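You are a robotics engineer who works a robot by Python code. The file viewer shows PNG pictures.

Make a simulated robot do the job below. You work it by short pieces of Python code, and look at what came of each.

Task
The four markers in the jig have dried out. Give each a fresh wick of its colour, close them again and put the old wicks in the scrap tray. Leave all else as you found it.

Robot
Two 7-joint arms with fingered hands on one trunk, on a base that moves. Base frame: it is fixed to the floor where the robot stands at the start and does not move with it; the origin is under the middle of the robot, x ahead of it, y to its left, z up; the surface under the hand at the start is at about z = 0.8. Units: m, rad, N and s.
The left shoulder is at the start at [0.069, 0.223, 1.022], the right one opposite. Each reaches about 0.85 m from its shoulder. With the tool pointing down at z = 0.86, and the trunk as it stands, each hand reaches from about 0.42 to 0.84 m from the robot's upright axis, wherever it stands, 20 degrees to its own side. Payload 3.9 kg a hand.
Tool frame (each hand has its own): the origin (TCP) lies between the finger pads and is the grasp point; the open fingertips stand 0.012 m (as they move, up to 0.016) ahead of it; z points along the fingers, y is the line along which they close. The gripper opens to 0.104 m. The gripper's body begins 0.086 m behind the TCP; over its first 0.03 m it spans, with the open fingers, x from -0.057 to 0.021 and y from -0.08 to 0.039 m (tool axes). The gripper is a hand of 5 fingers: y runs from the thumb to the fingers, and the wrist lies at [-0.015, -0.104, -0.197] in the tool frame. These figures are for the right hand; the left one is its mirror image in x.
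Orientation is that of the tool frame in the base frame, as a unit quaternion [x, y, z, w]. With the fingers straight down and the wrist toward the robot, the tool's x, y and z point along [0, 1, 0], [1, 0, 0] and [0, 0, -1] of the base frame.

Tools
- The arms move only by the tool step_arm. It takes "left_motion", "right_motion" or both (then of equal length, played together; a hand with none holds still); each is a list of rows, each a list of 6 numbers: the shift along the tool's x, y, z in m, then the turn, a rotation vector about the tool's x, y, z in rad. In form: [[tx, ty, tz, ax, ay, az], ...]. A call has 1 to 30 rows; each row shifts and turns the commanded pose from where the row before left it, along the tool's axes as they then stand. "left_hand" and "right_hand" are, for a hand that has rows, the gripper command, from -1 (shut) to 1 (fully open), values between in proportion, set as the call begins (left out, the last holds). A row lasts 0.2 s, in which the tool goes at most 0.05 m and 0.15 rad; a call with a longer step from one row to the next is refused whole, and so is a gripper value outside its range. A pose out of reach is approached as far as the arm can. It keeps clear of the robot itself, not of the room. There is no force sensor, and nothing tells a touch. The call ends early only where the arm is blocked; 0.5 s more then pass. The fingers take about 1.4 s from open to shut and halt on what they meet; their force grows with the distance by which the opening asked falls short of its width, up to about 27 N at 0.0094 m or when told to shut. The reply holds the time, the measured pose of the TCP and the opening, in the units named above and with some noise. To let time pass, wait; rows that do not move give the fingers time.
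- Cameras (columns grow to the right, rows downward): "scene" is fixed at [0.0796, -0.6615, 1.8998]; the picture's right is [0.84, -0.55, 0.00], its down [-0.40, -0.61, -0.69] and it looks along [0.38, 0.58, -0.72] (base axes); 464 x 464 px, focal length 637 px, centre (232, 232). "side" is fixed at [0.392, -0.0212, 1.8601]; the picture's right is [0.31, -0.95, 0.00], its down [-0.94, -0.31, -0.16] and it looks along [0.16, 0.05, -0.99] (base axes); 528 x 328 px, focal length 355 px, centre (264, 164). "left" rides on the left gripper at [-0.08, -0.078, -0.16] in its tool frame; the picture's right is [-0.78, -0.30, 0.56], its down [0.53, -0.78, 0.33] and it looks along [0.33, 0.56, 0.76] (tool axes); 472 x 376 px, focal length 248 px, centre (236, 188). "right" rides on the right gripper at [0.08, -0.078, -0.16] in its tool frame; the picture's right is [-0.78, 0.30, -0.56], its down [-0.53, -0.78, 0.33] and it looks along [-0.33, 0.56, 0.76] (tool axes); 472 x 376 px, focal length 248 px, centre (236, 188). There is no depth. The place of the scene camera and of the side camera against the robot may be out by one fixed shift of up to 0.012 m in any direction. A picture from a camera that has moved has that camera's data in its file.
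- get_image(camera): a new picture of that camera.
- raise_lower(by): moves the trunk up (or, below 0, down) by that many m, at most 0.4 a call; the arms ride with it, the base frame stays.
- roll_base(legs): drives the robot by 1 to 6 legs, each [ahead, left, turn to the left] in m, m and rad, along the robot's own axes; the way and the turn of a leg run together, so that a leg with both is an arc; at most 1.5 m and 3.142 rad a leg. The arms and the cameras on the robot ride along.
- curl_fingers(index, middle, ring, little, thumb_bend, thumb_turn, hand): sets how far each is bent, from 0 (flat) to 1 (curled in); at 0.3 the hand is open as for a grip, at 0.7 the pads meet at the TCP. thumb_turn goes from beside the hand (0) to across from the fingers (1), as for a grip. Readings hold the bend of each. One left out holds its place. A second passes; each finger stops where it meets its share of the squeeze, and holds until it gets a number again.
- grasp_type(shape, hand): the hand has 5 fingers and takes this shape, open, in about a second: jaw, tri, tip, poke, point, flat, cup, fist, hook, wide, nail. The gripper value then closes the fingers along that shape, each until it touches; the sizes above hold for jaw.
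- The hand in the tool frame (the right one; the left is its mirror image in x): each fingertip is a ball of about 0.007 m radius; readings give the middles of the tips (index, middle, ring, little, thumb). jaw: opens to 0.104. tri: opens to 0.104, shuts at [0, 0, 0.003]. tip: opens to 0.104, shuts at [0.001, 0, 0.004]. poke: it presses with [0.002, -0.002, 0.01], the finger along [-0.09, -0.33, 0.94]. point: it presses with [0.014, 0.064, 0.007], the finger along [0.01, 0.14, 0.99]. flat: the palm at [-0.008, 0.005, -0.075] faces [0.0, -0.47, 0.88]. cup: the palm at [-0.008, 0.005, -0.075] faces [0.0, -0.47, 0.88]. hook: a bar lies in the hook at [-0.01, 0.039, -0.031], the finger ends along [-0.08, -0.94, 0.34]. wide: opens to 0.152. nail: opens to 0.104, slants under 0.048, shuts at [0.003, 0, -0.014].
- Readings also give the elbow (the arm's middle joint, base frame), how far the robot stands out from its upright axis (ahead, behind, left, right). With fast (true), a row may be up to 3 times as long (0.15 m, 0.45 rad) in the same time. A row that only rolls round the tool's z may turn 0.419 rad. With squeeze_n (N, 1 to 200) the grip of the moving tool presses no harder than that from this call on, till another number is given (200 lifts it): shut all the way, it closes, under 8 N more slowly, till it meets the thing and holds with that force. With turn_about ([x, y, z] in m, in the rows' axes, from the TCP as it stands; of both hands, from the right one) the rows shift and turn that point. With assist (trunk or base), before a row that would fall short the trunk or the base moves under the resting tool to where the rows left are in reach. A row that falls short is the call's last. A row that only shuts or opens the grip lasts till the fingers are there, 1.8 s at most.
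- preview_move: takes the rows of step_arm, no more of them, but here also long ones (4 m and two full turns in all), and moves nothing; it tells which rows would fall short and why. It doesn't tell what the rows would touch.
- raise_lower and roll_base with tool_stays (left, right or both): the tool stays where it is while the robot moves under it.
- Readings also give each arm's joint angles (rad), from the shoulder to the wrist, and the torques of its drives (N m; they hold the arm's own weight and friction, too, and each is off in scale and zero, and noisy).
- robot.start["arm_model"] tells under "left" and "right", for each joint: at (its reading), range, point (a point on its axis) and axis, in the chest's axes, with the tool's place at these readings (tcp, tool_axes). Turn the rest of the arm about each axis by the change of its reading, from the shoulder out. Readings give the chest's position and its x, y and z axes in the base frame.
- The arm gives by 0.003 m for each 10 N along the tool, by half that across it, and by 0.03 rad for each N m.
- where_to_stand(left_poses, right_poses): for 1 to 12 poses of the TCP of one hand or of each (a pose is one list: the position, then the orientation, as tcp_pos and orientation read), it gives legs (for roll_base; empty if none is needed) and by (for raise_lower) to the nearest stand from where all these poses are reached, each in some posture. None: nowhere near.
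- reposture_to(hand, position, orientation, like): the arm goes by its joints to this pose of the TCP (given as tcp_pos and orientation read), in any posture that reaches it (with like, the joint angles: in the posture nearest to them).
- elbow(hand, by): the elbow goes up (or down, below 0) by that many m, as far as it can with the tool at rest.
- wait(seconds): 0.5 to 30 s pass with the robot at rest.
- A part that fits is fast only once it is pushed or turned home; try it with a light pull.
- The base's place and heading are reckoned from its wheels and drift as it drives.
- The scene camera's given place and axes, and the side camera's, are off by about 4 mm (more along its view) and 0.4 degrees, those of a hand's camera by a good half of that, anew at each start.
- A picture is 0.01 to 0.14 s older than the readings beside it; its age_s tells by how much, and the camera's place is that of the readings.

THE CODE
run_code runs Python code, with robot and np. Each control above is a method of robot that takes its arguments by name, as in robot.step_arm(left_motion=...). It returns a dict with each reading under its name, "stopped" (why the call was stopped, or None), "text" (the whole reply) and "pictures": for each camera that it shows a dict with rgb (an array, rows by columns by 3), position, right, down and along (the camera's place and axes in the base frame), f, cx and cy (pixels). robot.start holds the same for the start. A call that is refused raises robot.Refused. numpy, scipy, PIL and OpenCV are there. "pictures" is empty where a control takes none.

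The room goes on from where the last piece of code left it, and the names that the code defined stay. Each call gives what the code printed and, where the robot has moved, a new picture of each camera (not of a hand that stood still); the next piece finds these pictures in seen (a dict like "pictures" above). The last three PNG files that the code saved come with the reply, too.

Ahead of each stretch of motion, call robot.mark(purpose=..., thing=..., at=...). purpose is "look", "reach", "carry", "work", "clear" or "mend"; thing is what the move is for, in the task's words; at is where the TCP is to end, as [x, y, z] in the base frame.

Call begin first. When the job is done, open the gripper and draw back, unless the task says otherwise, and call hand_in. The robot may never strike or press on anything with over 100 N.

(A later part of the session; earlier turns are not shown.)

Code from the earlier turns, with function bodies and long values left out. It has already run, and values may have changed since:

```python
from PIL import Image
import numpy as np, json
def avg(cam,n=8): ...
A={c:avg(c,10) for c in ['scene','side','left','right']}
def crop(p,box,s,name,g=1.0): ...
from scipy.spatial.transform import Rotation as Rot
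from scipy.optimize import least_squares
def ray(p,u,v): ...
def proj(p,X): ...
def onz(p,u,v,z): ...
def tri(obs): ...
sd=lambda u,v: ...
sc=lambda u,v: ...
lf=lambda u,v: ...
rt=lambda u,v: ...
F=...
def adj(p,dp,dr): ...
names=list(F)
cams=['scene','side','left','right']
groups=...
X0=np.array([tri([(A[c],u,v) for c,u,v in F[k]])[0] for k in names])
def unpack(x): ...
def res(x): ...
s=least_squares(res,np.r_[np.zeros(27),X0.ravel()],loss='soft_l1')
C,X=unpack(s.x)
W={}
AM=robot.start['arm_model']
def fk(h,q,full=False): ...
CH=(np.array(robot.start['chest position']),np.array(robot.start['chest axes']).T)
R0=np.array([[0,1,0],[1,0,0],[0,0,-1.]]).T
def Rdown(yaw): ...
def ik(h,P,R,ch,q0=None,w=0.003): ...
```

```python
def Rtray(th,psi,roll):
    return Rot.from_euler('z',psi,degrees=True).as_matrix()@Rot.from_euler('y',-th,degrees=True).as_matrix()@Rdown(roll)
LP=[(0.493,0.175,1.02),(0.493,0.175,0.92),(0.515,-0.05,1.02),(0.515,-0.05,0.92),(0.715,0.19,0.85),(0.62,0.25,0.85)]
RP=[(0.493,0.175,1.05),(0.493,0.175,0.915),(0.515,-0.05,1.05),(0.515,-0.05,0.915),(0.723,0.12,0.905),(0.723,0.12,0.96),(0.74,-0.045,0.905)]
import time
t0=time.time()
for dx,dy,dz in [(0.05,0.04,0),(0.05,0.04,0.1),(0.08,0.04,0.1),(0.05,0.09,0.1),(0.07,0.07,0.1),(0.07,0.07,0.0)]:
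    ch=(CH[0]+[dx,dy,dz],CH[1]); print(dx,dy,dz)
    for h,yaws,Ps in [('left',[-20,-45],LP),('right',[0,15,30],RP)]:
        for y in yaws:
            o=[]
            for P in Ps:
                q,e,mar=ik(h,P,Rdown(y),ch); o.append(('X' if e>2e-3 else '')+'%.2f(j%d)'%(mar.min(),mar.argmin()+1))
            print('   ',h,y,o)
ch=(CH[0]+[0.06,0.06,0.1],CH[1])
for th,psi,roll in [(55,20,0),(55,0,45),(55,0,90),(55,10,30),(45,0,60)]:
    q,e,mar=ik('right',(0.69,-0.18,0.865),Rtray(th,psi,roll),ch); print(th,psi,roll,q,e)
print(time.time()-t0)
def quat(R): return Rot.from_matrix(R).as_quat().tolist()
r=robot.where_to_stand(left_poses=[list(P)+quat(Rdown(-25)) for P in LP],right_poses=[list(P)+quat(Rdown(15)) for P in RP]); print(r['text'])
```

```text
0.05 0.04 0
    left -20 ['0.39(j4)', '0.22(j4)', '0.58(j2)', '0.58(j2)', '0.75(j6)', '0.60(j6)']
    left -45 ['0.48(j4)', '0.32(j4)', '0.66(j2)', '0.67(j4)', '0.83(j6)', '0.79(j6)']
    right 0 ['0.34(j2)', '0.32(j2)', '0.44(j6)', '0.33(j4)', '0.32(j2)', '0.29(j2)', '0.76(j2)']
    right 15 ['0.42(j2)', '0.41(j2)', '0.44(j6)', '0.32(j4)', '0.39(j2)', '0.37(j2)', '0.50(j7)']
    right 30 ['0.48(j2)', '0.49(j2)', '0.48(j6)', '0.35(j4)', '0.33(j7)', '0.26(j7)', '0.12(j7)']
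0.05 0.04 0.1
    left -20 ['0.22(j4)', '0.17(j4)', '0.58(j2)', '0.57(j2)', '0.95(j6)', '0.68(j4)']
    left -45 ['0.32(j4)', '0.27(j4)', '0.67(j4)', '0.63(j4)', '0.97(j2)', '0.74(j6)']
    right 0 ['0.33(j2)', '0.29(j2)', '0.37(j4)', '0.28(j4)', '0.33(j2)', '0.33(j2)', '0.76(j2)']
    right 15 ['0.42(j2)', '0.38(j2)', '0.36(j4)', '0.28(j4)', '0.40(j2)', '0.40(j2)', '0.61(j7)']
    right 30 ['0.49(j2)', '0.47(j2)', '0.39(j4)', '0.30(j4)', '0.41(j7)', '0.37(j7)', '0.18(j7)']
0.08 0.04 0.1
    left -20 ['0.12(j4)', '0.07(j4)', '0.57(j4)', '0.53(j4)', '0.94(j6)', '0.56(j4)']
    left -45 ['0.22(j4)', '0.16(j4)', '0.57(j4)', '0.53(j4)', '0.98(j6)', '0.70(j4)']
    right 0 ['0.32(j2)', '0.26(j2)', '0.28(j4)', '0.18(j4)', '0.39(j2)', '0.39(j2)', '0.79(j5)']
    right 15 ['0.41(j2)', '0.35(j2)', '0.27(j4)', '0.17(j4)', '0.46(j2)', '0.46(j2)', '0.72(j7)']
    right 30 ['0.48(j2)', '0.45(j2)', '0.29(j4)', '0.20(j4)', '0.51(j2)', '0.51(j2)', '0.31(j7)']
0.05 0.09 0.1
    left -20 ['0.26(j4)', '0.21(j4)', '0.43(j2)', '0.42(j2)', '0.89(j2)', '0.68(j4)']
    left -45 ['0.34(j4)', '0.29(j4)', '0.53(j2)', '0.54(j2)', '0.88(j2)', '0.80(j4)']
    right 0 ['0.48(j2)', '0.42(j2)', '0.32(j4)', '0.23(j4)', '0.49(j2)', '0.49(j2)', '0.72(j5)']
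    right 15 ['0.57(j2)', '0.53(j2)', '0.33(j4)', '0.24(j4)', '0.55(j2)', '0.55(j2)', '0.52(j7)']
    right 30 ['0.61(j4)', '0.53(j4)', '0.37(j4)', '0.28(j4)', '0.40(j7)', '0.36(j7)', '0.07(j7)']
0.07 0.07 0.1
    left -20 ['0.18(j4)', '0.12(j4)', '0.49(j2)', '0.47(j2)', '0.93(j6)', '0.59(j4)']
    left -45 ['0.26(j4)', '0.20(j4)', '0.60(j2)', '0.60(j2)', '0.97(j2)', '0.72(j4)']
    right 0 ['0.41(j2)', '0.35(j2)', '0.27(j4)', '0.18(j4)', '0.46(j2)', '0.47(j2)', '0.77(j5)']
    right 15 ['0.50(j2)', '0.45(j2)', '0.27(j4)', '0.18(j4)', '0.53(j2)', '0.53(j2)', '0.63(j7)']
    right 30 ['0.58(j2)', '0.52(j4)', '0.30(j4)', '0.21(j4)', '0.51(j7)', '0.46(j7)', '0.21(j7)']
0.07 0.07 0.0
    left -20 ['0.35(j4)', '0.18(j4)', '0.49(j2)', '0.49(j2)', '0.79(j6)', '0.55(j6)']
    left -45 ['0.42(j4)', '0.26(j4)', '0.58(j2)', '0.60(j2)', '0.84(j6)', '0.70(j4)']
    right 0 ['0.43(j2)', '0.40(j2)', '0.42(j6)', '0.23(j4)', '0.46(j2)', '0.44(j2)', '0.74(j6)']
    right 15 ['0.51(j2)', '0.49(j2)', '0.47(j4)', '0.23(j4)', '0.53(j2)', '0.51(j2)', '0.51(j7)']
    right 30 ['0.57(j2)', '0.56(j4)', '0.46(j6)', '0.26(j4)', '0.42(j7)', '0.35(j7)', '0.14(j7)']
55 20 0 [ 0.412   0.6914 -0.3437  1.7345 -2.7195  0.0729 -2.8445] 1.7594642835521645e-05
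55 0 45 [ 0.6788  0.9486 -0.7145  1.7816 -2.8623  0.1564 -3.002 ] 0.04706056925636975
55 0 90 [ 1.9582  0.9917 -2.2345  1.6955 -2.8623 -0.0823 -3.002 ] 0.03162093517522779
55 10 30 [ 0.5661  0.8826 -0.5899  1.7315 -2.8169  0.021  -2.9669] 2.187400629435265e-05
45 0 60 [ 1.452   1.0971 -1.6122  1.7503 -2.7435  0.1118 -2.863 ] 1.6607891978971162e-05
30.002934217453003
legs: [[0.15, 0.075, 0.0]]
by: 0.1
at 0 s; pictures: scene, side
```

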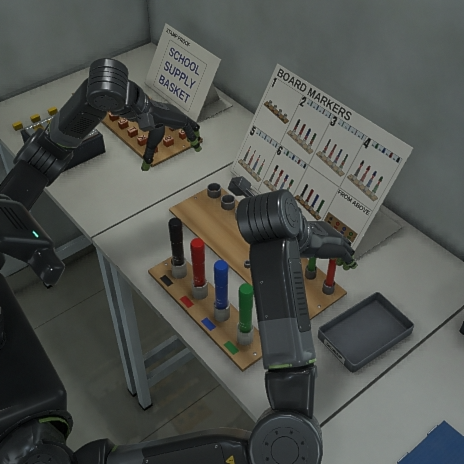

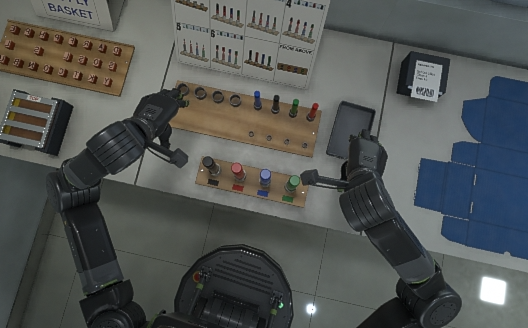

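```python
robot.mark(purpose="reach",thing="cap of the black marker",at=[0.493,0.175,0.945])
r=robot.roll_base(legs=[[0.06,0.05,0.0]]); print(r['text'])
r=robot.grasp_type(shape='tri',hand='left')
r=robot.grasp_type(shape='tri',hand='right'); print(r['text'])
last=r
r=robot.get_image(camera='left'); print(r.keys()); print(r['text'])
```

```text
t: 1.7
left_tcp_pos: [0.5931, 0.298, 1.0727]
left_orientation: [0.707, 0.707, -0.001, -0.001]
left_width: 0.1037
left_shape: jaw
left_bend: [0.3, 0.3, 0.3, 0.3, 0.3, 0.97]
left_fingertips: [[-0.0066, 0.0588, 0.0036], [0.0109, 0.0595, 0.0043], [0.0281, 0.0595, 0.0], [0.0429, 0.0574, -0.0194], [-0.0001, -0.0589, 0.0023]]
left_joint angles: [1.792, 0.723, -0.705, 1.738, 1.14, -2.014, 0.712]
left_joint torques: [14.09, 1.57, 4.5, -0.04, -0.49, 0.47, -0.11]
left_elbow: [0.3847, 0.4798, 1.041]
right_tcp_pos: [0.631, -0.0988, 1.0779]
right_orientation: [0.707, 0.707, 0.0, -0.001]
right_width: 0.1039
right_shape: jaw
right_bend: [0.3, 0.3, 0.3, 0.3, 0.3, 0.97]
right_fingertips: [[0.0056, 0.058, 0.0031], [-0.0111, 0.0592, 0.0046], [-0.0285, 0.0591, 0.0003], [-0.043, 0.0567, -0.0185], [0.0002, -0.0593, 0.0016]]
right_joint angles: [2.002, 0.543, -1.045, 1.569, -1.946, 1.848, -2.264]
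right_joint torques: [15.08, -0.59, 7.07, -0.22, -0.5, -0.54, 0.13]
right_elbow: [0.4114, -0.3271, 1.0987]
trunk travel left (down, up): [-0.15, 0.241]
robot x, y, heading: [0.0578, 0.0496, 0.002]
stands out: [0.647, 0.432, 0.511, 0.456]
chest position: [0.0923, 0.0504, 1.0299]
chest axes: [[0.9781, -0.0002, -0.208], [0.0001, 1.0, -0.0002], [0.208, 0.0002, 0.9781]]
t: 3.5
left_tcp_pos: [0.5938, 0.2981, 1.0723]
left_orientation: [0.707, 0.707, -0.001, -0.001]
left_width: 0.1022
left_shape: tri
left_bend: [0.31, 0.3, 0.95, 0.96, 0.3, 0.97]
left_fingertips: [[-0.0082, 0.0582, 0.0023], [0.0086, 0.0587, 0.0047], [0.0247, -0.0072, -0.0546], [0.0364, -0.0081, -0.0618], [0.0002, -0.0601, 0.0022]]
left_joint angles: [1.792, 0.723, -0.705, 1.737, 1.14, -2.014, 0.71]
left_joint torques: [14.01, 1.25, 4.45, -0.15, -0.41, 0.4, -0.11]
left_elbow: [0.3847, 0.4798, 1.041]
right_tcp_pos: [0.6327, -0.0996, 1.0783]
right_orientation: [0.707, 0.707, -0.001, 0.0]
right_width: 0.1018
right_shape: tri
right_bend: [0.31, 0.3, 0.92, 0.92, 0.3, 0.97]
right_fingertips: [[0.0075, 0.058, 0.0033], [-0.0095, 0.0593, 0.0034], [-0.0248, -0.0074, -0.0502], [-0.0361, -0.0094, -0.0558], [0.0002, -0.0593, 0.0016]]
right_joint angles: [2.0, 0.541, -1.045, 1.569, -1.948, 1.847, -2.264]
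right_joint torques: [14.91, -1.49, 6.86, -0.74, -0.43, -0.34, 0.01]
right_elbow: [0.4114, -0.3271, 1.0987]
trunk travel left (down, up): [-0.15, 0.241]
robot x, y, heading: [0.0577, 0.0495, 0.002]
stands out: [0.648, 0.431, 0.511, 0.456]
chest position: [0.0926, 0.0506, 1.0299]
chest axes: [[0.978, -0.0003, -0.2084], [0.0002, 1.0, -0.0004], [0.2084, 0.0004, 0.978]]
dict_keys(['stopped', 'text', 'taken', 'pictures'])
taken
at 4 s; pictures: scene, right, left, side
```

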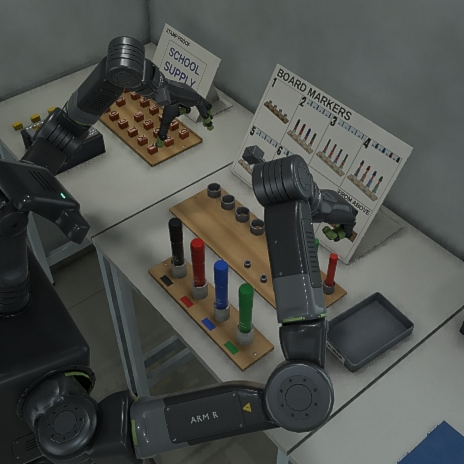

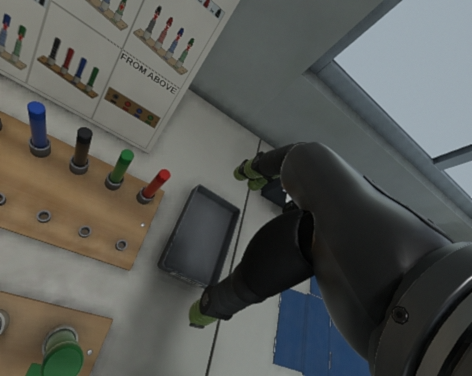

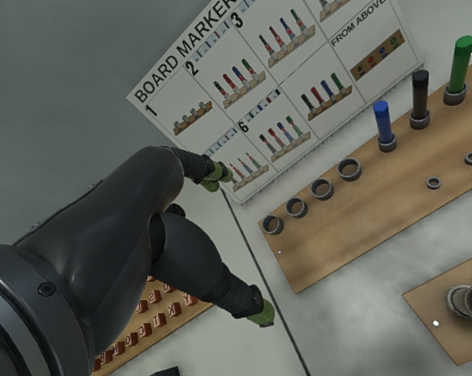

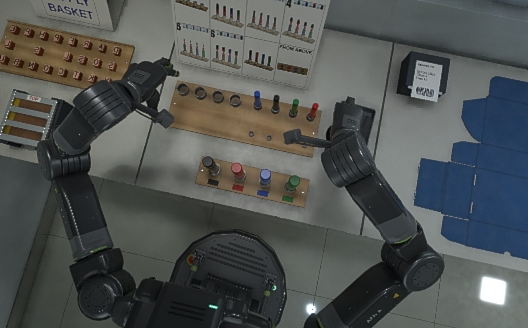

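```python
from PIL import ImageDraw
xs=s.x.copy()
# mount corrections of the hand cameras, in camera axes
def camR(p): return np.array([p['right'],p['down'],p['along']]).T
MC={}
for i,c in enumerate(cams):
    dp=xs[3+6*i:6+6*i]+(xs[:3] if i<2 else 0); dr=xs[6+6*i:9+6*i]
    MC[c]=(camR(A[c]).T@dp,camR(A[c]).T@dr)
def cal(p,c):
    return adj(p,camR(p)@MC[c][0],camR(p)@MC[c][1])
def shot(c,n=8):
    p=avg(c,n); q=cal(p,c); q['raw']={k:v for k,v in p.items() if k!='rgb'}; q['cam']=c; return q
def circ(c,r,n=48,ax=(0,0,1)):
    ax=np.array(ax,float); ax/=np.linalg.norm(ax); e1=np.cross(ax,[0,1,0.]); e1/=np.linalg.norm(e1); e2=np.cross(ax,e1)
    a=np.linspace(0,2*np.pi,n+1); return np.array(c)+r*(np.outer(np.cos(a),e1)+np.outer(np.sin(a),e2))
def view(p,box,sc_,name,curves=(),g=1.4,ret=False):
    box=tuple(int(round(b)) for b in box)
    a=np.clip(np.asarray(p['rgb']).astype(float)*g,0,255).astype('uint8')
    im=Image.fromarray(a).crop(box); im=im.resize((int(im.width*sc_),int(im.height*sc_)),Image.BICUBIC)
    d=ImageDraw.Draw(im)
    for cv in curves:
        cv=np.atleast_2d(cv)
        if ((cv-p['position'])@p['along']).min()<0.02: continue
        uv=(proj(p,cv)-box[:2])*sc_
        if len(uv)==1: u,v=uv[0]; d.line([u-5,v,u+5,v],fill=(255,0,255)); d.line([u,v-5,u,v+5],fill=(255,0,255))
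        else: d.line([tuple(x) for x in uv],fill=(255,255,0),width=1)
    if ret: return im
    im.save(name)
def model():
    cv=[circ(W[k],0.0132) for k in ['Ktop','Rtop','Btop','Gtop']]+[circ(W[k],0.008) for k in ['wB','wK','wG','wR']]
    cv+=[circ(W[k],0.0165) for k in ['L1','L2','L3','L4']]+[circ(W[k],0.008) for k in ['s1','s2','s3','s4']]
    cv+=[W[k] for k in ['jsL','jsR','rsR','rsL','rackFR','rackBR','rackFL','jigFL','jigFR']]
    return cv
B={c:shot(c) for c in cams}
view(B['left'],(240,20,472,376),4,'a.png',model())
view(B['right'],(0,80,200,376),4,'b.png',model())
view(B['scene'],(140,170,360,380),5,'c.png',model())
```

```text
at 4 s; pictures: a.png, b.png, c.png
```

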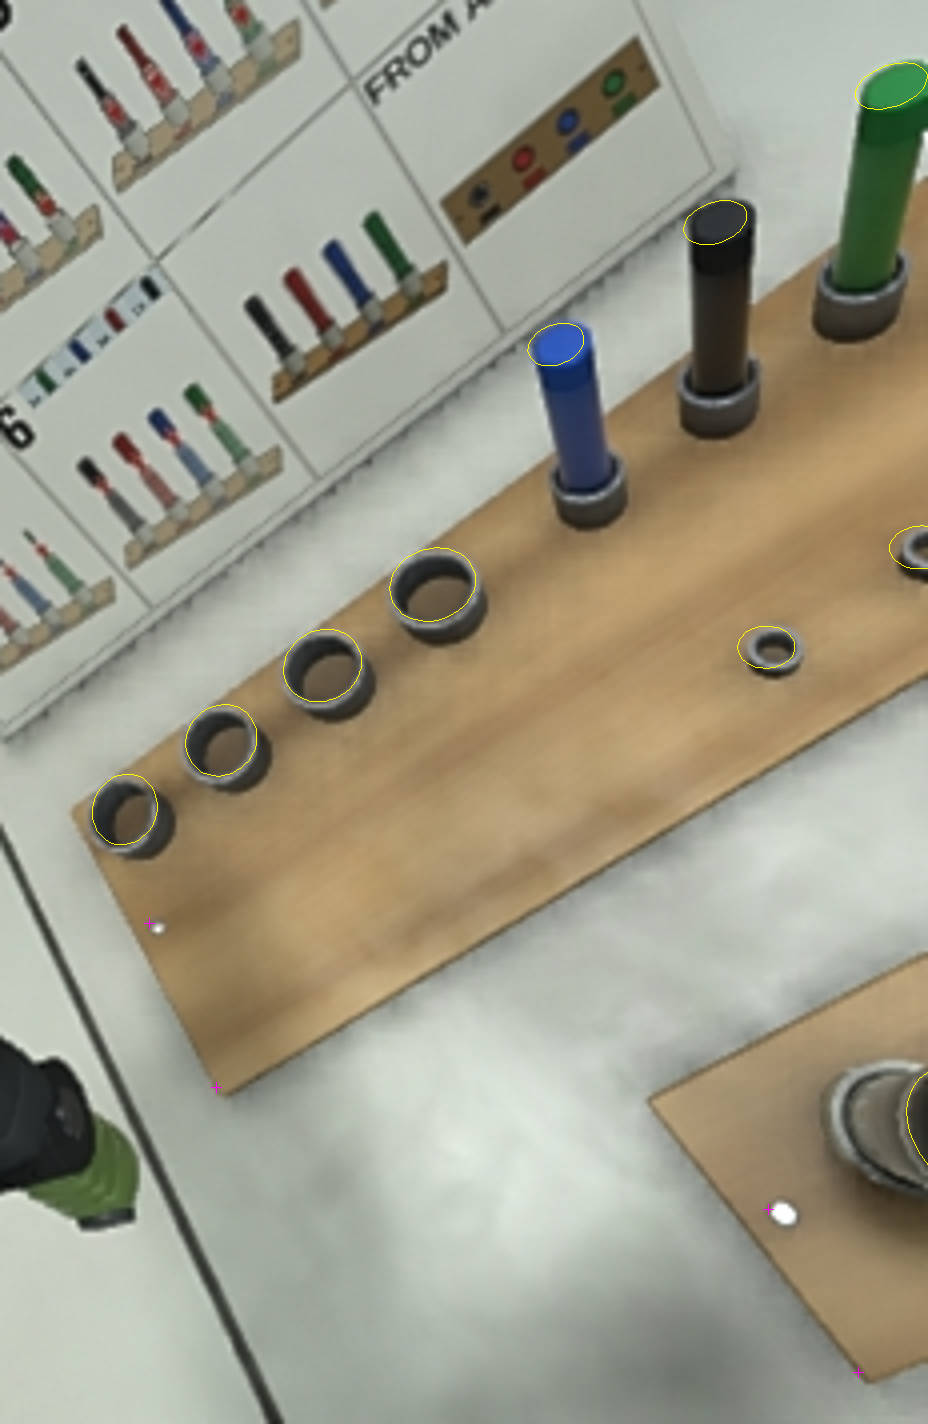

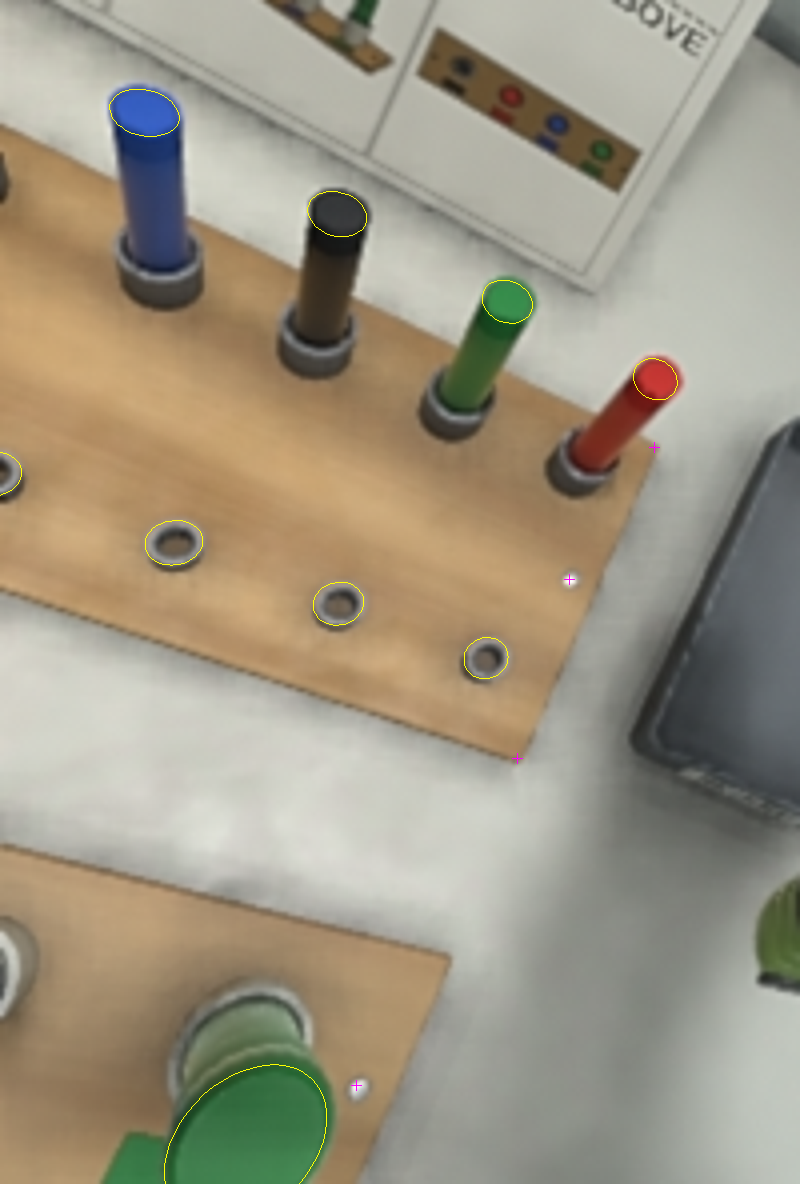

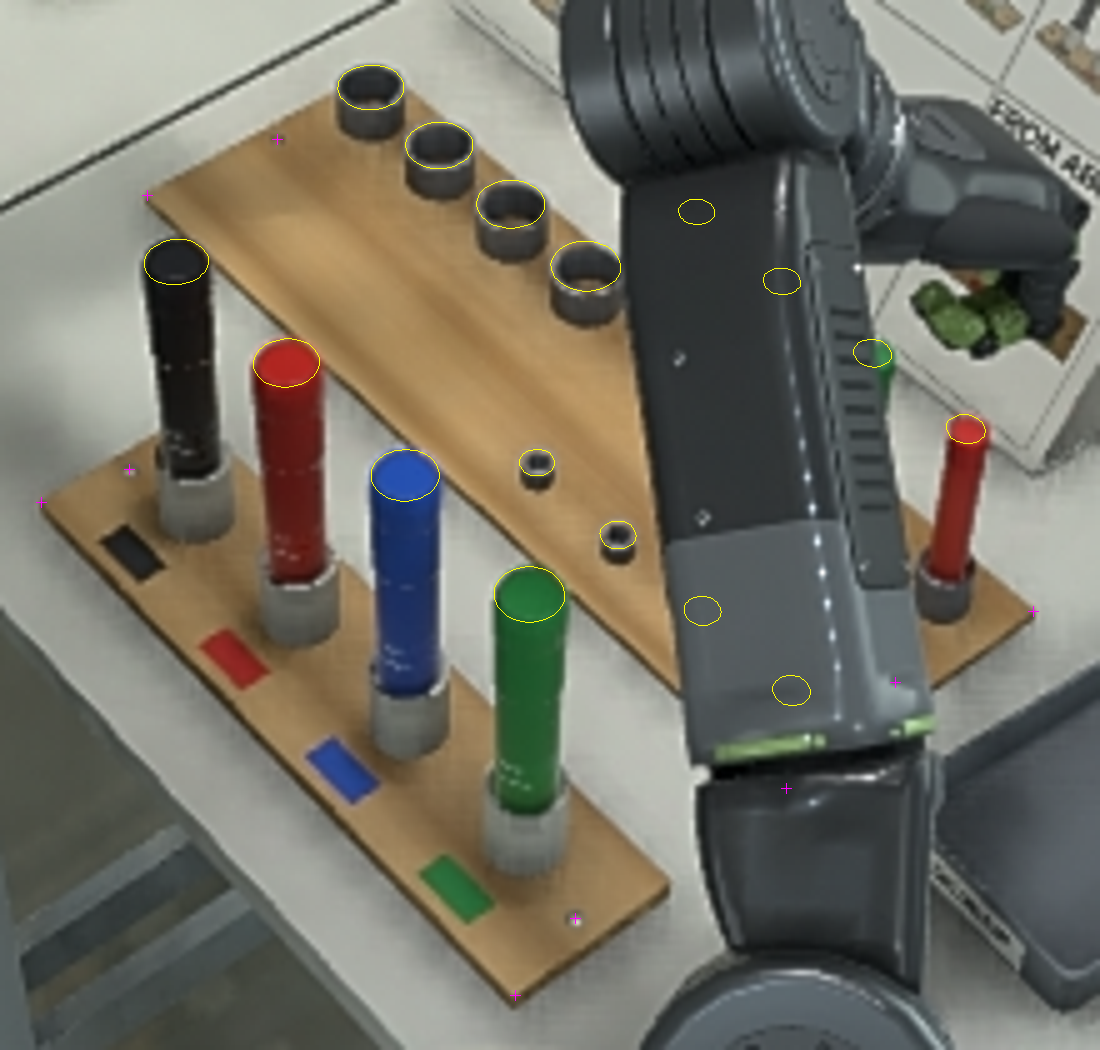

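```python
from scipy.spatial.transform import Slerp
CMD={'left':[np.array([0.5935,0.2985,1.0725]),Rdown(0.1)],'right':[np.array([0.6322,-0.0992,1.078]),Rdown(0.1)]}
def gv(w): return float(np.clip(2*w/0.104-1,-1,1))
def dense(h,wps,blend):
    Ps=[CMD[h][0]]+[np.array(w[0],float) for w in wps]; Rs=[CMD[h][1]]
    for w in wps: Rs.append(Rs[-1] if w[1] is None else w[1])
    sl=Slerp(np.arange(len(Ps)),Rot.from_matrix(np.array(Rs)))
    pts=[];us=[]
    n=len(Ps); L=[np.linalg.norm(Ps[i+1]-Ps[i]) for i in range(n-1)]
    bl=[0]+[min(blend[i-1] if hasattr(blend,'__len__') else blend,0.5*L[i-1],0.5*L[i]) for i in range(1,n-1)]+[0]
    for i in range(n-1):
        a=bl[i]/L[i] if L[i]>1e-9 else 0; b=1-(bl[i+1]/L[i] if L[i]>1e-9 else 0)
        for t in np.linspace(a,b,40): pts.append(Ps[i]+t*(Ps[i+1]-Ps[i])); us.append(i+t)
        if i<n-2 and bl[i+1]>0:
            c=bl[i+1]/L[i+1]; p0=Ps[i]+b*(Ps[i+1]-Ps[i]); p2=Ps[i+1]+c*(Ps[i+2]-Ps[i+1])
            for t in np.linspace(0,1,30)[1:-1]:
                pts.append((1-t)**2*p0+2*t*(1-t)*Ps[i+1]+t*t*p2); us.append((1-t)**2*(i+b)+2*t*(1-t)*(i+1)+t*t*(i+1+c))
    return np.array(pts),np.clip(us,0,n-1),sl
def plan(h,wps,v=0.04,w=0.12,blend=0.04,ramp=2.0,N=None):
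    pts,us,sl=dense(h,wps,blend); Rr=sl(us)
    ds=np.maximum(np.linalg.norm(np.diff(pts,axis=0),axis=1)/v,(Rr[:-1].inv()*Rr[1:]).magnitude()/w)+1e-9
    S=np.r_[0,np.cumsum(ds)]; L=S[-1]
    ta=min(ramp,np.sqrt(L*ramp)) if ramp>0 else 0; vm=ta/ramp if ramp>0 else 1; T=L/vm+ta
    n=max(int(np.ceil(T-1e-6)),1,N or 0); out=[]
    for k in range(1,n+1):
        t=T*k/n
        if ta==0: s_=L*k/n
        elif t<ta: s_=0.5*vm*t*t/ta
        elif t<T-ta: s_=vm*(t-ta/2)
        else: s_=L-0.5*vm*(T-t)**2/ta
        out.append((np.array([np.interp(s_,S,pts[:,j]) for j in range(3)]),sl(np.interp(s_,S,us)).as_matrix()))
    return out
def torows(h,poses):
    p,R=CMD[h]; rows=[]
    for P,Q in poses:
        rows.append([float(x) for x in np.r_[R.T@(P-p),Rot.from_matrix(R.T@Q).as_rotvec()]]); p,R=P,Q
    return rows
def pose(r,h): return np.array(r[h+'_tcp_pos']),Rot.from_quat(r[h+'_orientation']).as_matrix()
def rep(r,h):
    p,R=pose(r,h)
    print(h,'t',r['t'],'pos',p,'err mm',np.round((p-CMD[h][0])*1e3,1),'rot mrad',np.round(Rot.from_matrix(R@CMD[h][1].T).as_rotvec()*1e3,0),'w',r[h+'_width'],'stop',r['stopped'])
    print('   tips',np.round(np.array(r[h+'_fingertips'])[[0,1,4]]*1e3,1).tolist(),'q',r[h+'_joint angles'],'tau',r[h+'_joint torques'])
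LOG=[]
def go(left=None,right=None,lh=None,rh=None,sq=None,prev=False,quiet=False):
    global last
    P={h:list(x) for h,x in (('left',left),('right',right)) if x is not None}
    n=max(len(x) for x in P.values())
    for h in P: P[h]+= [P[h][-1]]*(n-len(P[h]))
    kw={h+'_motion':torows(h,P[h]) for h in P}
    if prev:
        r=robot.preview_move(**kw); print(n,'rows:',r['text']); return r
    if lh is not None: kw['left_hand']=lh
    if rh is not None: kw['right_hand']=rh
    if sq is not None: kw['squeeze_n']=sq
    r=robot.step_arm(**kw); last=r
    for h in P: CMD[h]=[P[h][-1][0].copy(),P[h][-1][1].copy()]
    LOG.append(({h:[CMD[h][0].copy(),CMD[h][1].copy()] for h in CMD},{k:v for k,v in r.items() if k!='pictures'}))
    if r['stopped']: print('STOPPED',r['stopped'],r['text'][:600])
    if not quiet:
        for h in P: rep(r,h)
    return r
def hold(h,n=1): return [tuple(CMD[h])]*n
YL=-30; YR=15
pl=plan('left',[((0.4934,0.1745,1.03),Rdown(YL)),((0.4934,0.1745,0.995),None)],blend=0.017)
go(left=pl,prev=True)
for i in range(3): print(robot.get_image(camera='left')['pictures']['left']['position'])
```

```text
8 rows: every row is in reach
left fingertips at the last pose, as now bent (base frame): [[0.538, 0.138, 0.993], [0.548, 0.152, 0.992], [0.499, 0.199, 1.051], [0.504, 0.21, 1.058], [0.44, 0.204, 0.994]]
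[0.5166 0.2179 1.2331]
[0.5166 0.2179 1.2331]
[0.5166 0.2179 1.2331]
at 4 s; pictures: scene, side
```

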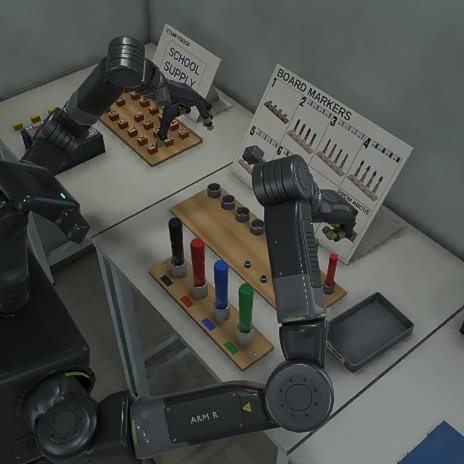

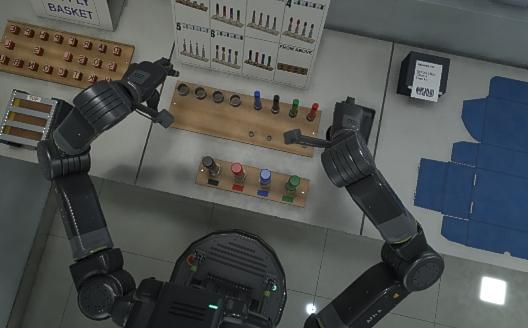

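```python
robot.mark(purpose="reach",thing="cap of the black marker",at=[0.4934,0.1745,0.952])
r=go(left=pl,lh=gv(0.05))
p=shot('left'); print(p['raw']['position'])
tp,tR=pose(r,'left')
tips=[tp+tR@np.array(t) for t in np.array(r['left_fingertips'])[[0,1,4]]]
view(p,(160,130,400,376),4.5,'a.png',model()+tips+[circ(t,0.007,ax=t-p['position']) for t in tips])
```

```text
left t 6.2 pos [0.493  0.1757 0.9976] err mm [-0.4  1.2  2.6] rot mrad [-2.  8.  0.] w 0.0487 stop None
   tips [[-9.5, 31.8, 3.8], [9.3, 31.9, 3.8], [0.7, -33.0, 2.8]] q [1.758, 0.784, -0.89, 2.169, 1.459, -1.696, 0.798] tau [12.54, 0.81, 5.24, -2.0, -0.4, 0.26, -0.14]
[0.3862 0.1466 1.1581]
at 6 s; pictures: scene, left, side, a.png
```

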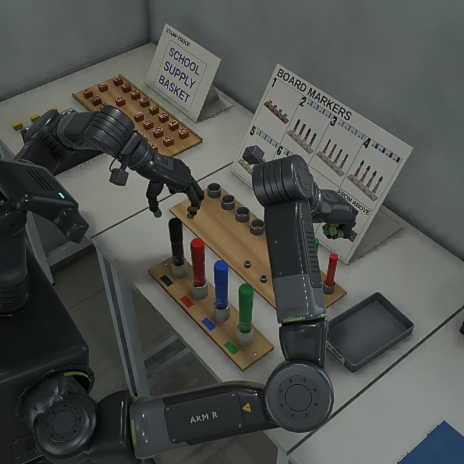

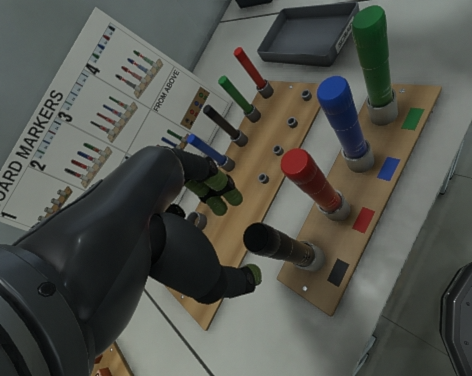

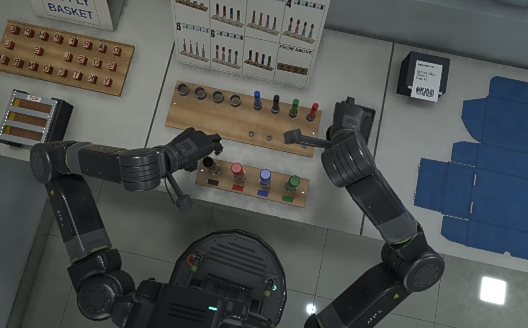

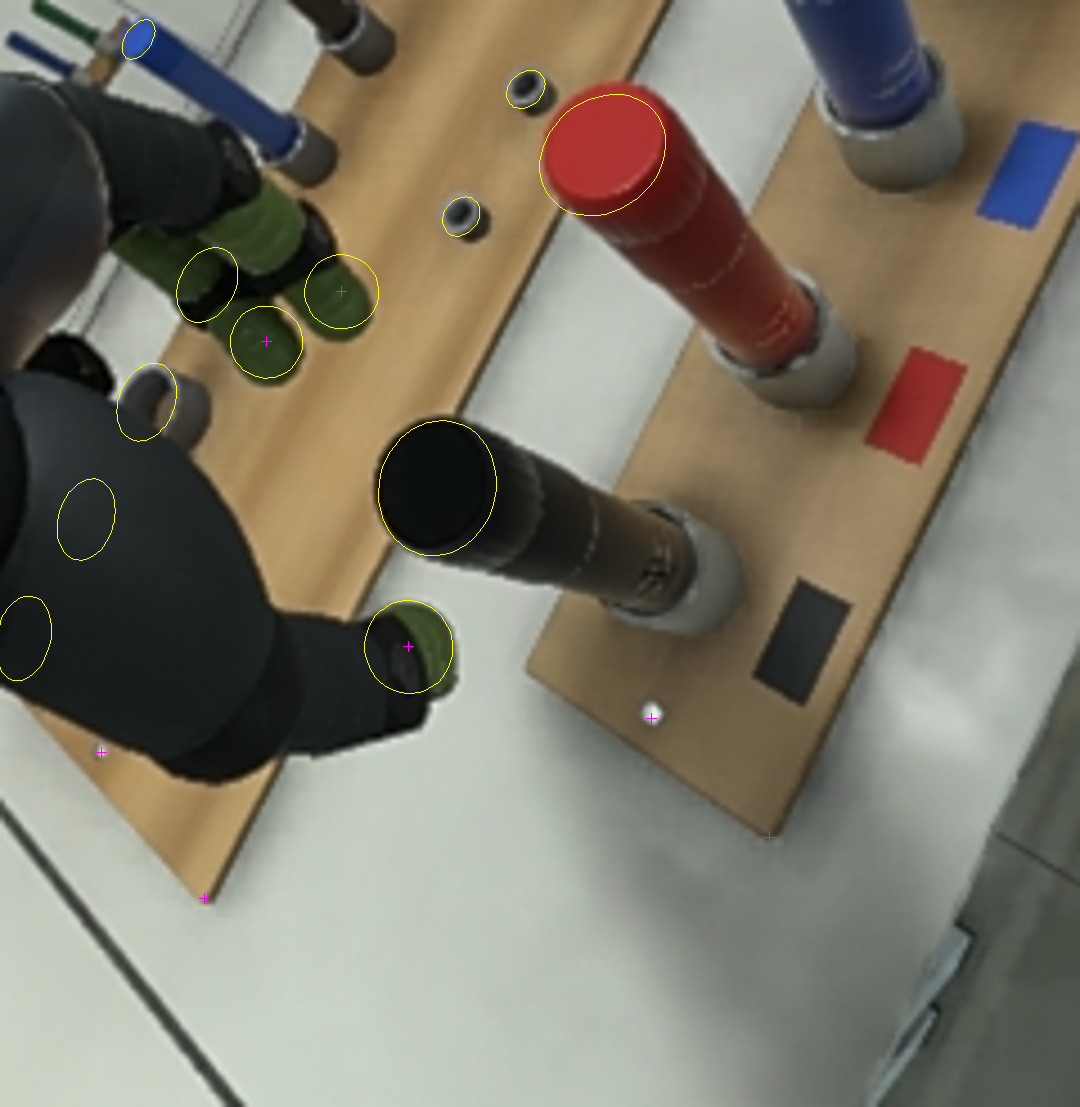

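```python
V1=p
view(p,(235,0,445,300),4.5,'a.png',[],g=1.6)
view(p,(170,0,370,200),5,'b.png',model(),g=1.6)
```

```text
at 6 s; pictures: a.png, b.png
```

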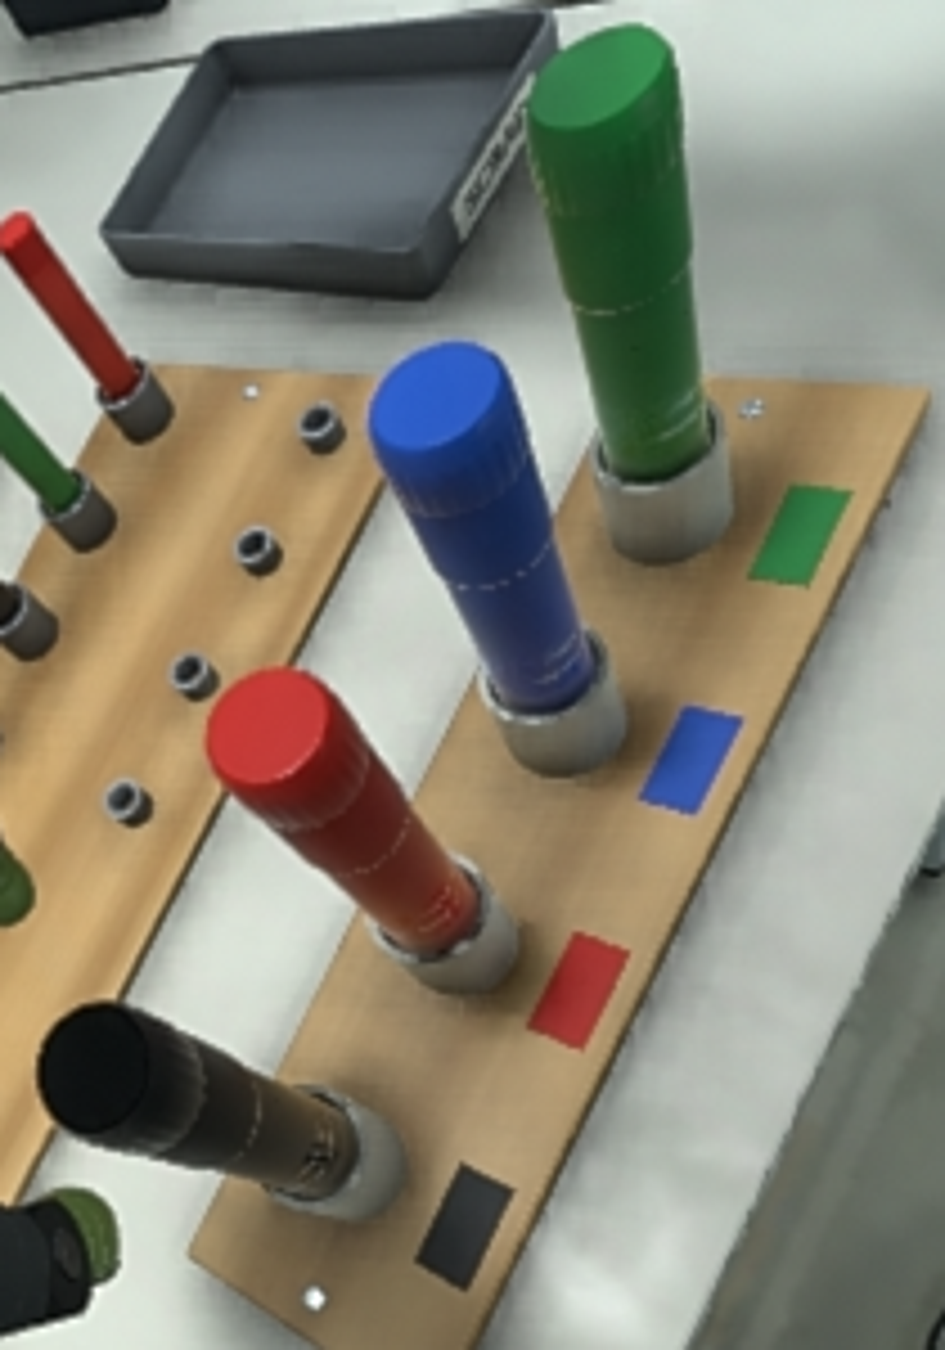

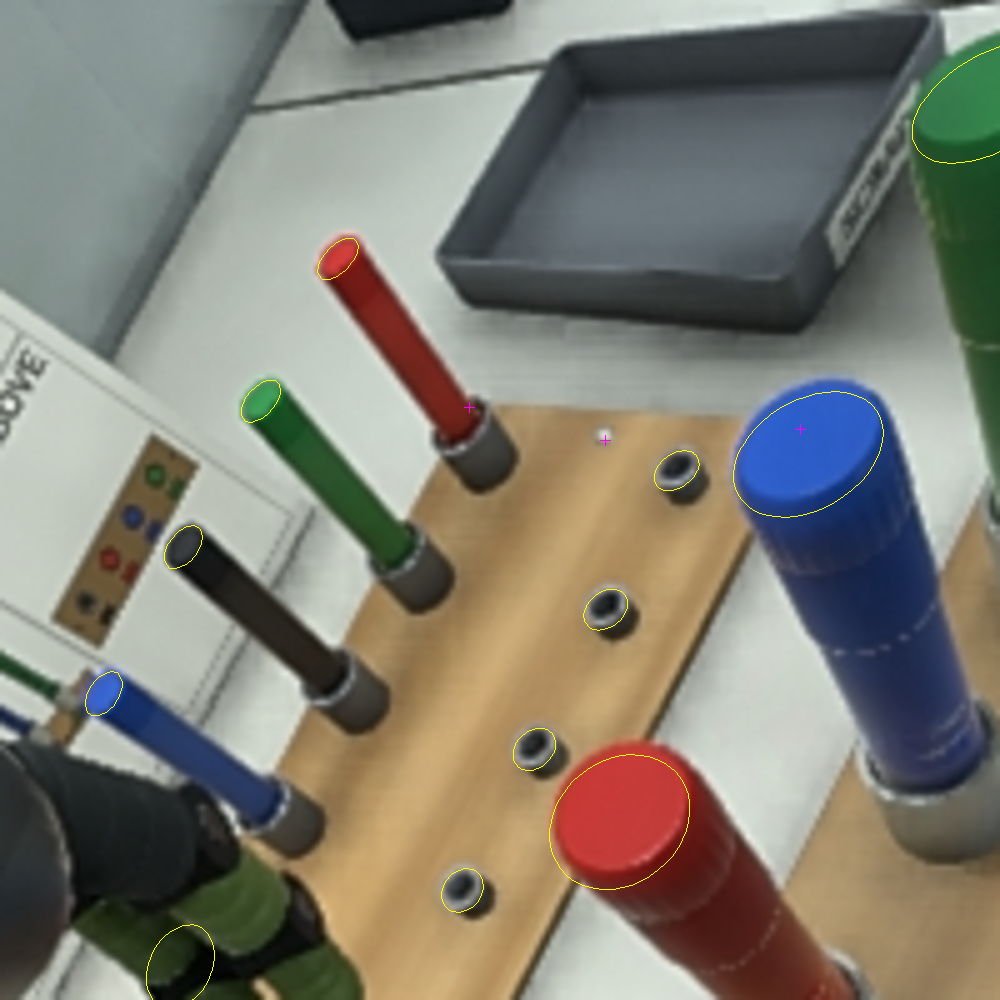

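```python
VIEWS={}; OBS=[]
def addview(name,p,cam,early=False): VIEWS[name]=(dict(p.get('raw',{k:v for k,v in p.items() if k!='rgb'})),cam,early)
for c in cams: addview('A'+c,A[c],c,True)
for k,o in F.items():
    for c,u,v in o: OBS.append(('A'+c,k,u,v))
def addobs(vn,box,sc_,d):
    for k,(u,v) in d.items(): OBS.append((vn,k,box[0]+u/sc_,box[1]+v/sc_))
addview('V1',V1,'left'); addview('Bl',B['left'],'left'); addview('Br',B['right'],'right')
addobs('V1',(235,0),4.5,dict(Gtop=(598,77),Btop=(437,396),Rtop=(268,726),Ktop=(93,1067),jsL=(315,1297),jsR=(752,408),labK=(465,1227),labG=(801,535),rsR=(252,391),jigFR=(930,388)))
addobs('V1',(170,0),5,dict(wR=(338,255),wG=(261,398),wK=(183,544),wB=(104,690),s4=(678,467),s3=(607,606),s2=(535,745),s1=(463,887)))
addobs('V1',(160,130),4.5,dict(rsL=(101,752),rackFL=(207,903),jigFL=(773,840)))
addobs('Bl',(240,20),4,dict(wB=(561,342),wK=(720,220),L4=(435,588),L3=(324,669),L2=(223,744),L1=(127,814),s1=(773,648),rsL=(157,928),jsL=(783,1213),rackFL=(224,1098),jigFL=(869,1385)))
addobs('Br',(0,80),4,dict(wB=(146,109),wK=(339,211),wG=(508,299),wR=(657,378),s2=(175,542),s3=(339,603),s4=(486,657),rsR=(570,579),jsR=(358,1087),rackFR=(521,763),rackBR=(659,446)))
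def BA():
    global MC,W
    vn=list(VIEWS); names=list(W); nv=len(vn)
    def up(x):
        sh=x[:3]; mc=x[3:27].reshape(4,6); od=x[27:30]; pv=x[30:30+6*nv].reshape(nv,6); X=x[30+6*nv:].reshape(-1,3); Cs={}
        for i,n in enumerate(vn):
            p,c,early=VIEWS[n]; j=cams.index(c); Rc=camR(p)
            dp=Rc@mc[j,:3]+(sh if j<2 else pv[i,:3]); dr=Rc@mc[j,3:]+(0 if j<2 else pv[i,3:])
            if early:
                dp=dp+np.r_[od[:2],0]+np.cross([0,0,od[2]],p['position']); dr=dr+[0,0,od[2]]
            Cs[n]=adj(p,dp,dr)
        return sh,mc,od,pv,X,Cs
    def f(x):
        sh,mc,od,pv,X,Cs=up(x)
        r=[sh/0.007,(mc[:2,:3]/0.004).ravel(),(mc[:2,3:]/0.006).ravel(),(mc[2:,:3]/0.0018).ravel(),(mc[2:,3:]/0.004).ravel(),od/[0.002,0.002,0.002],(pv[:,:3]/0.0008).ravel(),(pv[:,3:]/0.0015).ravel()]
        for n,k,u,v in OBS: r.append((proj(Cs[n],X[names.index(k)])-[u,v])/0.4)
        for g in groups:
            z=np.array([X[names.index(k),2] for k in g]); r.append((z-z.mean())/0.0003)
        return np.concatenate(r)
    s=least_squares(f,np.r_[np.zeros(30+6*nv),np.array([W[k] for k in names]).ravel()],loss='soft_l1',x_scale=0.003)
    sh,mc,od,pv,X,Cs=up(s.x); print('cost',s.cost,'sh',sh,'od',od); print(mc); print(pv)
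    for j,c in enumerate(cams):
        if j<2:
            p=VIEWS['A'+c][0]; q=Cs['A'+c]; Rc=camR(p)
            MC[c]=(Rc.T@(q['position']-p['position']),Rc.T@Rot.from_matrix(camR(q)@Rc.T).as_rotvec())
        else: MC[c]=(mc[j,:3],mc[j,3:])
    for k,Xk in zip(names,X):
        print(k,Xk,np.round((Xk-W[k])*1e3,1),max(np.abs(proj(Cs[n],Xk)-[u,v]).max() for n,kk,u,v in OBS if kk==k).round(1)); W[k]=Xk
    return Cs
Cs=BA()
```

```text
cost 47.169285655768064 sh [-0.0017  0.0078 -0.0027] od [-0.0005 -0.0007  0.0008]
[[ 0.0003  0.0005 -0.0018  0.0039  0.0073  0.0029]
 [-0.0044 -0.0007  0.0021 -0.0004  0.0014  0.0008]
 [ 0.0045 -0.0003 -0.002  -0.0018  0.0004 -0.0023]
 [-0.0008 -0.0022  0.0001 -0.0004  0.0001  0.    ]]
[[-0.      0.      0.     -0.      0.     -0.    ]
 [-0.      0.      0.     -0.     -0.     -0.    ]
 [-0.0004 -0.0006  0.001  -0.0007  0.001   0.0013]
 [ 0.0004  0.0003  0.0008 -0.0001 -0.0003 -0.0004]
 [-0.0001  0.0001 -0.0004 -0.0001 -0.0003  0.0001]
 [ 0.0003  0.     -0.0003  0.0004 -0.0004 -0.0009]
 [-0.0002 -0.0001 -0.0008  0.      0.0003  0.0004]]
Ktop [0.4918 0.1734 0.9672] [-1.6 -1.4  3. ] 0.8
Rtop [0.4997 0.0996 0.9671] [-1.9 -1.6  3. ] 1.3
Btop [0.5069 0.0242 0.9672] [-1.7 -1.   2.9] 0.2
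Gtop [ 0.5143 -0.0506  0.9673] [-0.8 -0.5  2.9] 0.3
jsL [0.4806 0.2137 0.8047] [-0.9 -2.7  3.1] 0.6
jsR [ 0.5114 -0.0921  0.8047] [-0.9 -0.4  3.1] 0.2
rsR [ 0.6956 -0.0685  0.801 ] [-2.2 -0.1  4.1] 0.4
rsL [0.6515 0.3674 0.8011] [-3.5 -3.8  4.2] 0.4
wB [0.7214 0.1184 0.9154] [-1.6 -1.2  1.7] 0.4
wK [0.7266 0.064  0.9153] [-1.5 -0.8  1.7] 0.2
wG [0.7321 0.0092 0.9154] [-1.8 -0.5  1.7] 0.5
wR [ 0.7373 -0.0454  0.9152] [-1.8 -0.4  1.8] 0.3
L1 [0.6953 0.3485 0.8285] [-2.6 -1.5  1.8] 0.4
L2 [0.7006 0.2947 0.8285] [-2.3 -1.2  1.8] 0.4
L3 [0.7067 0.2412 0.8284] [-2.1 -1.   1.8] 0.2
L4 [0.7125 0.187  0.8284] [-2.2 -0.9  1.8] 0.3
s1 [0.6321 0.1097 0.813 ] [-1.6 -1.2  2.4] 0.5
s2 [0.6378 0.055  0.813 ] [-1.5 -1.1  2.4] 0.5
s3 [0.6434 0.0003 0.813 ] [-1.6 -0.7  2.4] 0.5
s4 [ 0.649  -0.0548  0.813 ] [-1.6 -0.3  2.4] 0.4
labK [0.4564 0.1704 0.8047] [-0.9 -1.5  3. ] 0.6
labG [ 0.4793 -0.054   0.8047] [-0.9 -0.8  3.1] 0.2
rackFR [ 0.6224 -0.0873  0.8011] [-2.2 -1.   4.2] 0.5
rackBR [ 0.7704 -0.0723  0.801 ] [-2.4 -0.6  4.2] 0.5
rackFL [0.5759 0.369  0.801 ] [-4.1 -3.4  4.2] 0.9
jigFR [ 0.4713 -0.1079  0.8044] [-0.6 -0.   3. ] 0.8
jigFL [0.4372 0.2199 0.8045] [-1.5 -1.4  3.1] 0.7
at 6 s; pictures: none, as the robot has not moved
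```

```python
def centre(r,h,rad=None):
    T=np.array(r[h+'_fingertips'])[[0,1,4]]
    def f(x): return np.linalg.norm(T[:,:2]-x[:2],axis=1)-(x[2] if rad is None else rad+0.007)
    s=least_squares(f,[0,0,0.02]); return s.x[:2],(s.x[2]-0.007 if rad is None else rad)
def grip(r,h):
    c,rad=centre(r,h); p,R=CMD[h]; print('   centre in tool mm',np.round(c*1e3,1),'dia',round(rad*2e3,1),'world',p+R@np.r_[c,0])
r=go(left=plan('left',[((0.4925,0.174,0.951),None)],v=0.02),quiet=True)
r=go(left=hold('left'),lh=-1); grip(r,'left')
G0=shot('left'); S0=shot('scene')
view(G0,(180,150,340,310),6,'a.png',[circ(W['Ktop'],0.0135)],g=1.8)
```

```text
left t 9.2 pos [0.4906 0.1745 0.9512] err mm [-1.9  0.5  0.2] rot mrad [-2.  8.  0.] w 0.0187 stop None
   tips [[-9.2, 19.3, 3.7], [9.4, 14.7, 4.5], [0.3, -16.5, 3.0]] q [1.648, 0.824, -0.927, 2.251, 1.361, -1.625, 0.81] tau [11.6, 1.96, 5.31, -1.04, -0.53, 0.38, -0.08]
   centre in tool mm [-3.7  1.6] dia 23.1 world [0.492 0.17  0.951]
at 9 s; pictures: scene, left, side, a.png
```

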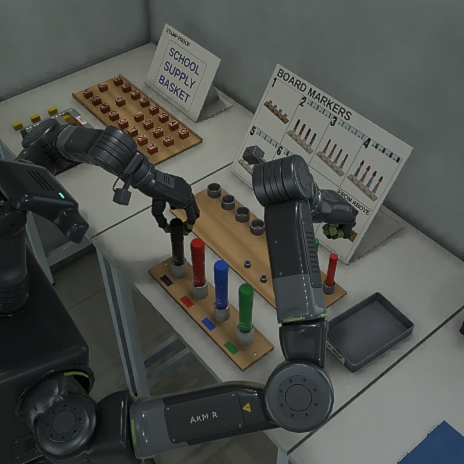

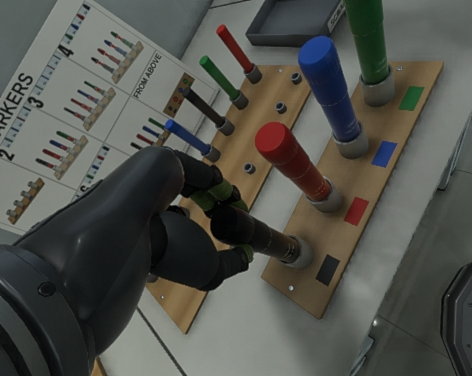

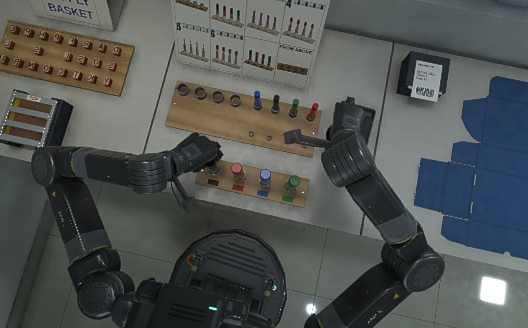

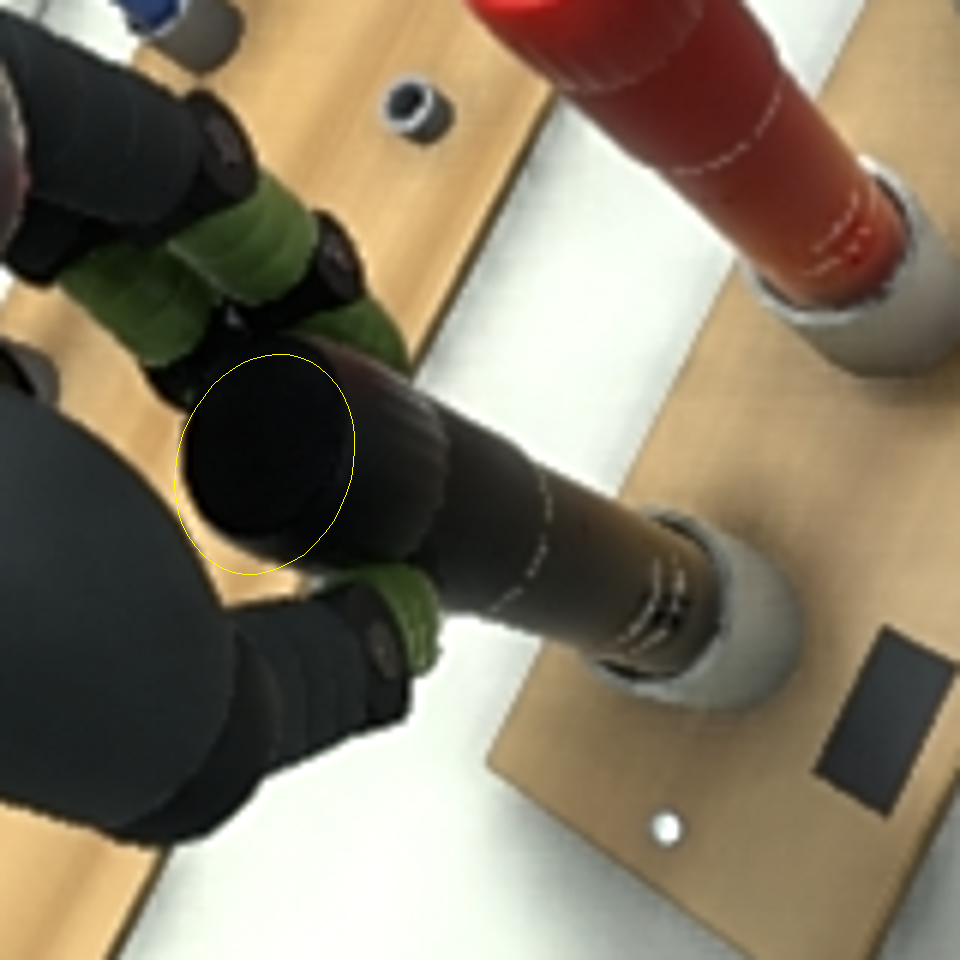

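```python
robot.mark(purpose="work",thing="cap of the black marker",at=[0.4925,0.174,0.965])
r=go(left=plan('left',[((0.4925,0.174,0.965),None)],v=0.005,ramp=0)); grip(r,'left')
G1=shot('left'); S1=shot('scene')
view(G1,(180,150,340,310),6,'a.png',[],g=1.8)
def pair(ims,name):
    w=sum(i.width for i in ims); h=max(i.height for i in ims); o=Image.new('RGB',(w,h)); x=0
    for i in ims: o.paste(i,(x,0)); x+=i.width
    o.save(name)
pair([view(q,(140,190,220,290),8,'',[],g=1.8,ret=True) for q in (S0,S1)],'b.png')
```

```text
left t 10.4 pos [0.4919 0.1731 0.9673] err mm [-0.6 -0.9  2.3] rot mrad [-3.  5.  0.] w 0.0171 stop None
   tips [[-9.4, 18.6, 3.3], [8.8, 13.7, 2.8], [1.8, -16.4, 3.3]] q [1.684, 0.808, -0.911, 2.227, 1.395, -1.653, 0.81] tau [12.34, 1.48, 5.31, -1.59, -0.48, 0.37, -0.05]
   centre in tool mm [-4.4  0.9] dia 22.8 world [0.4911 0.1697 0.965 ]
at 10 s; pictures: scene, left, side, a.png, b.png
```

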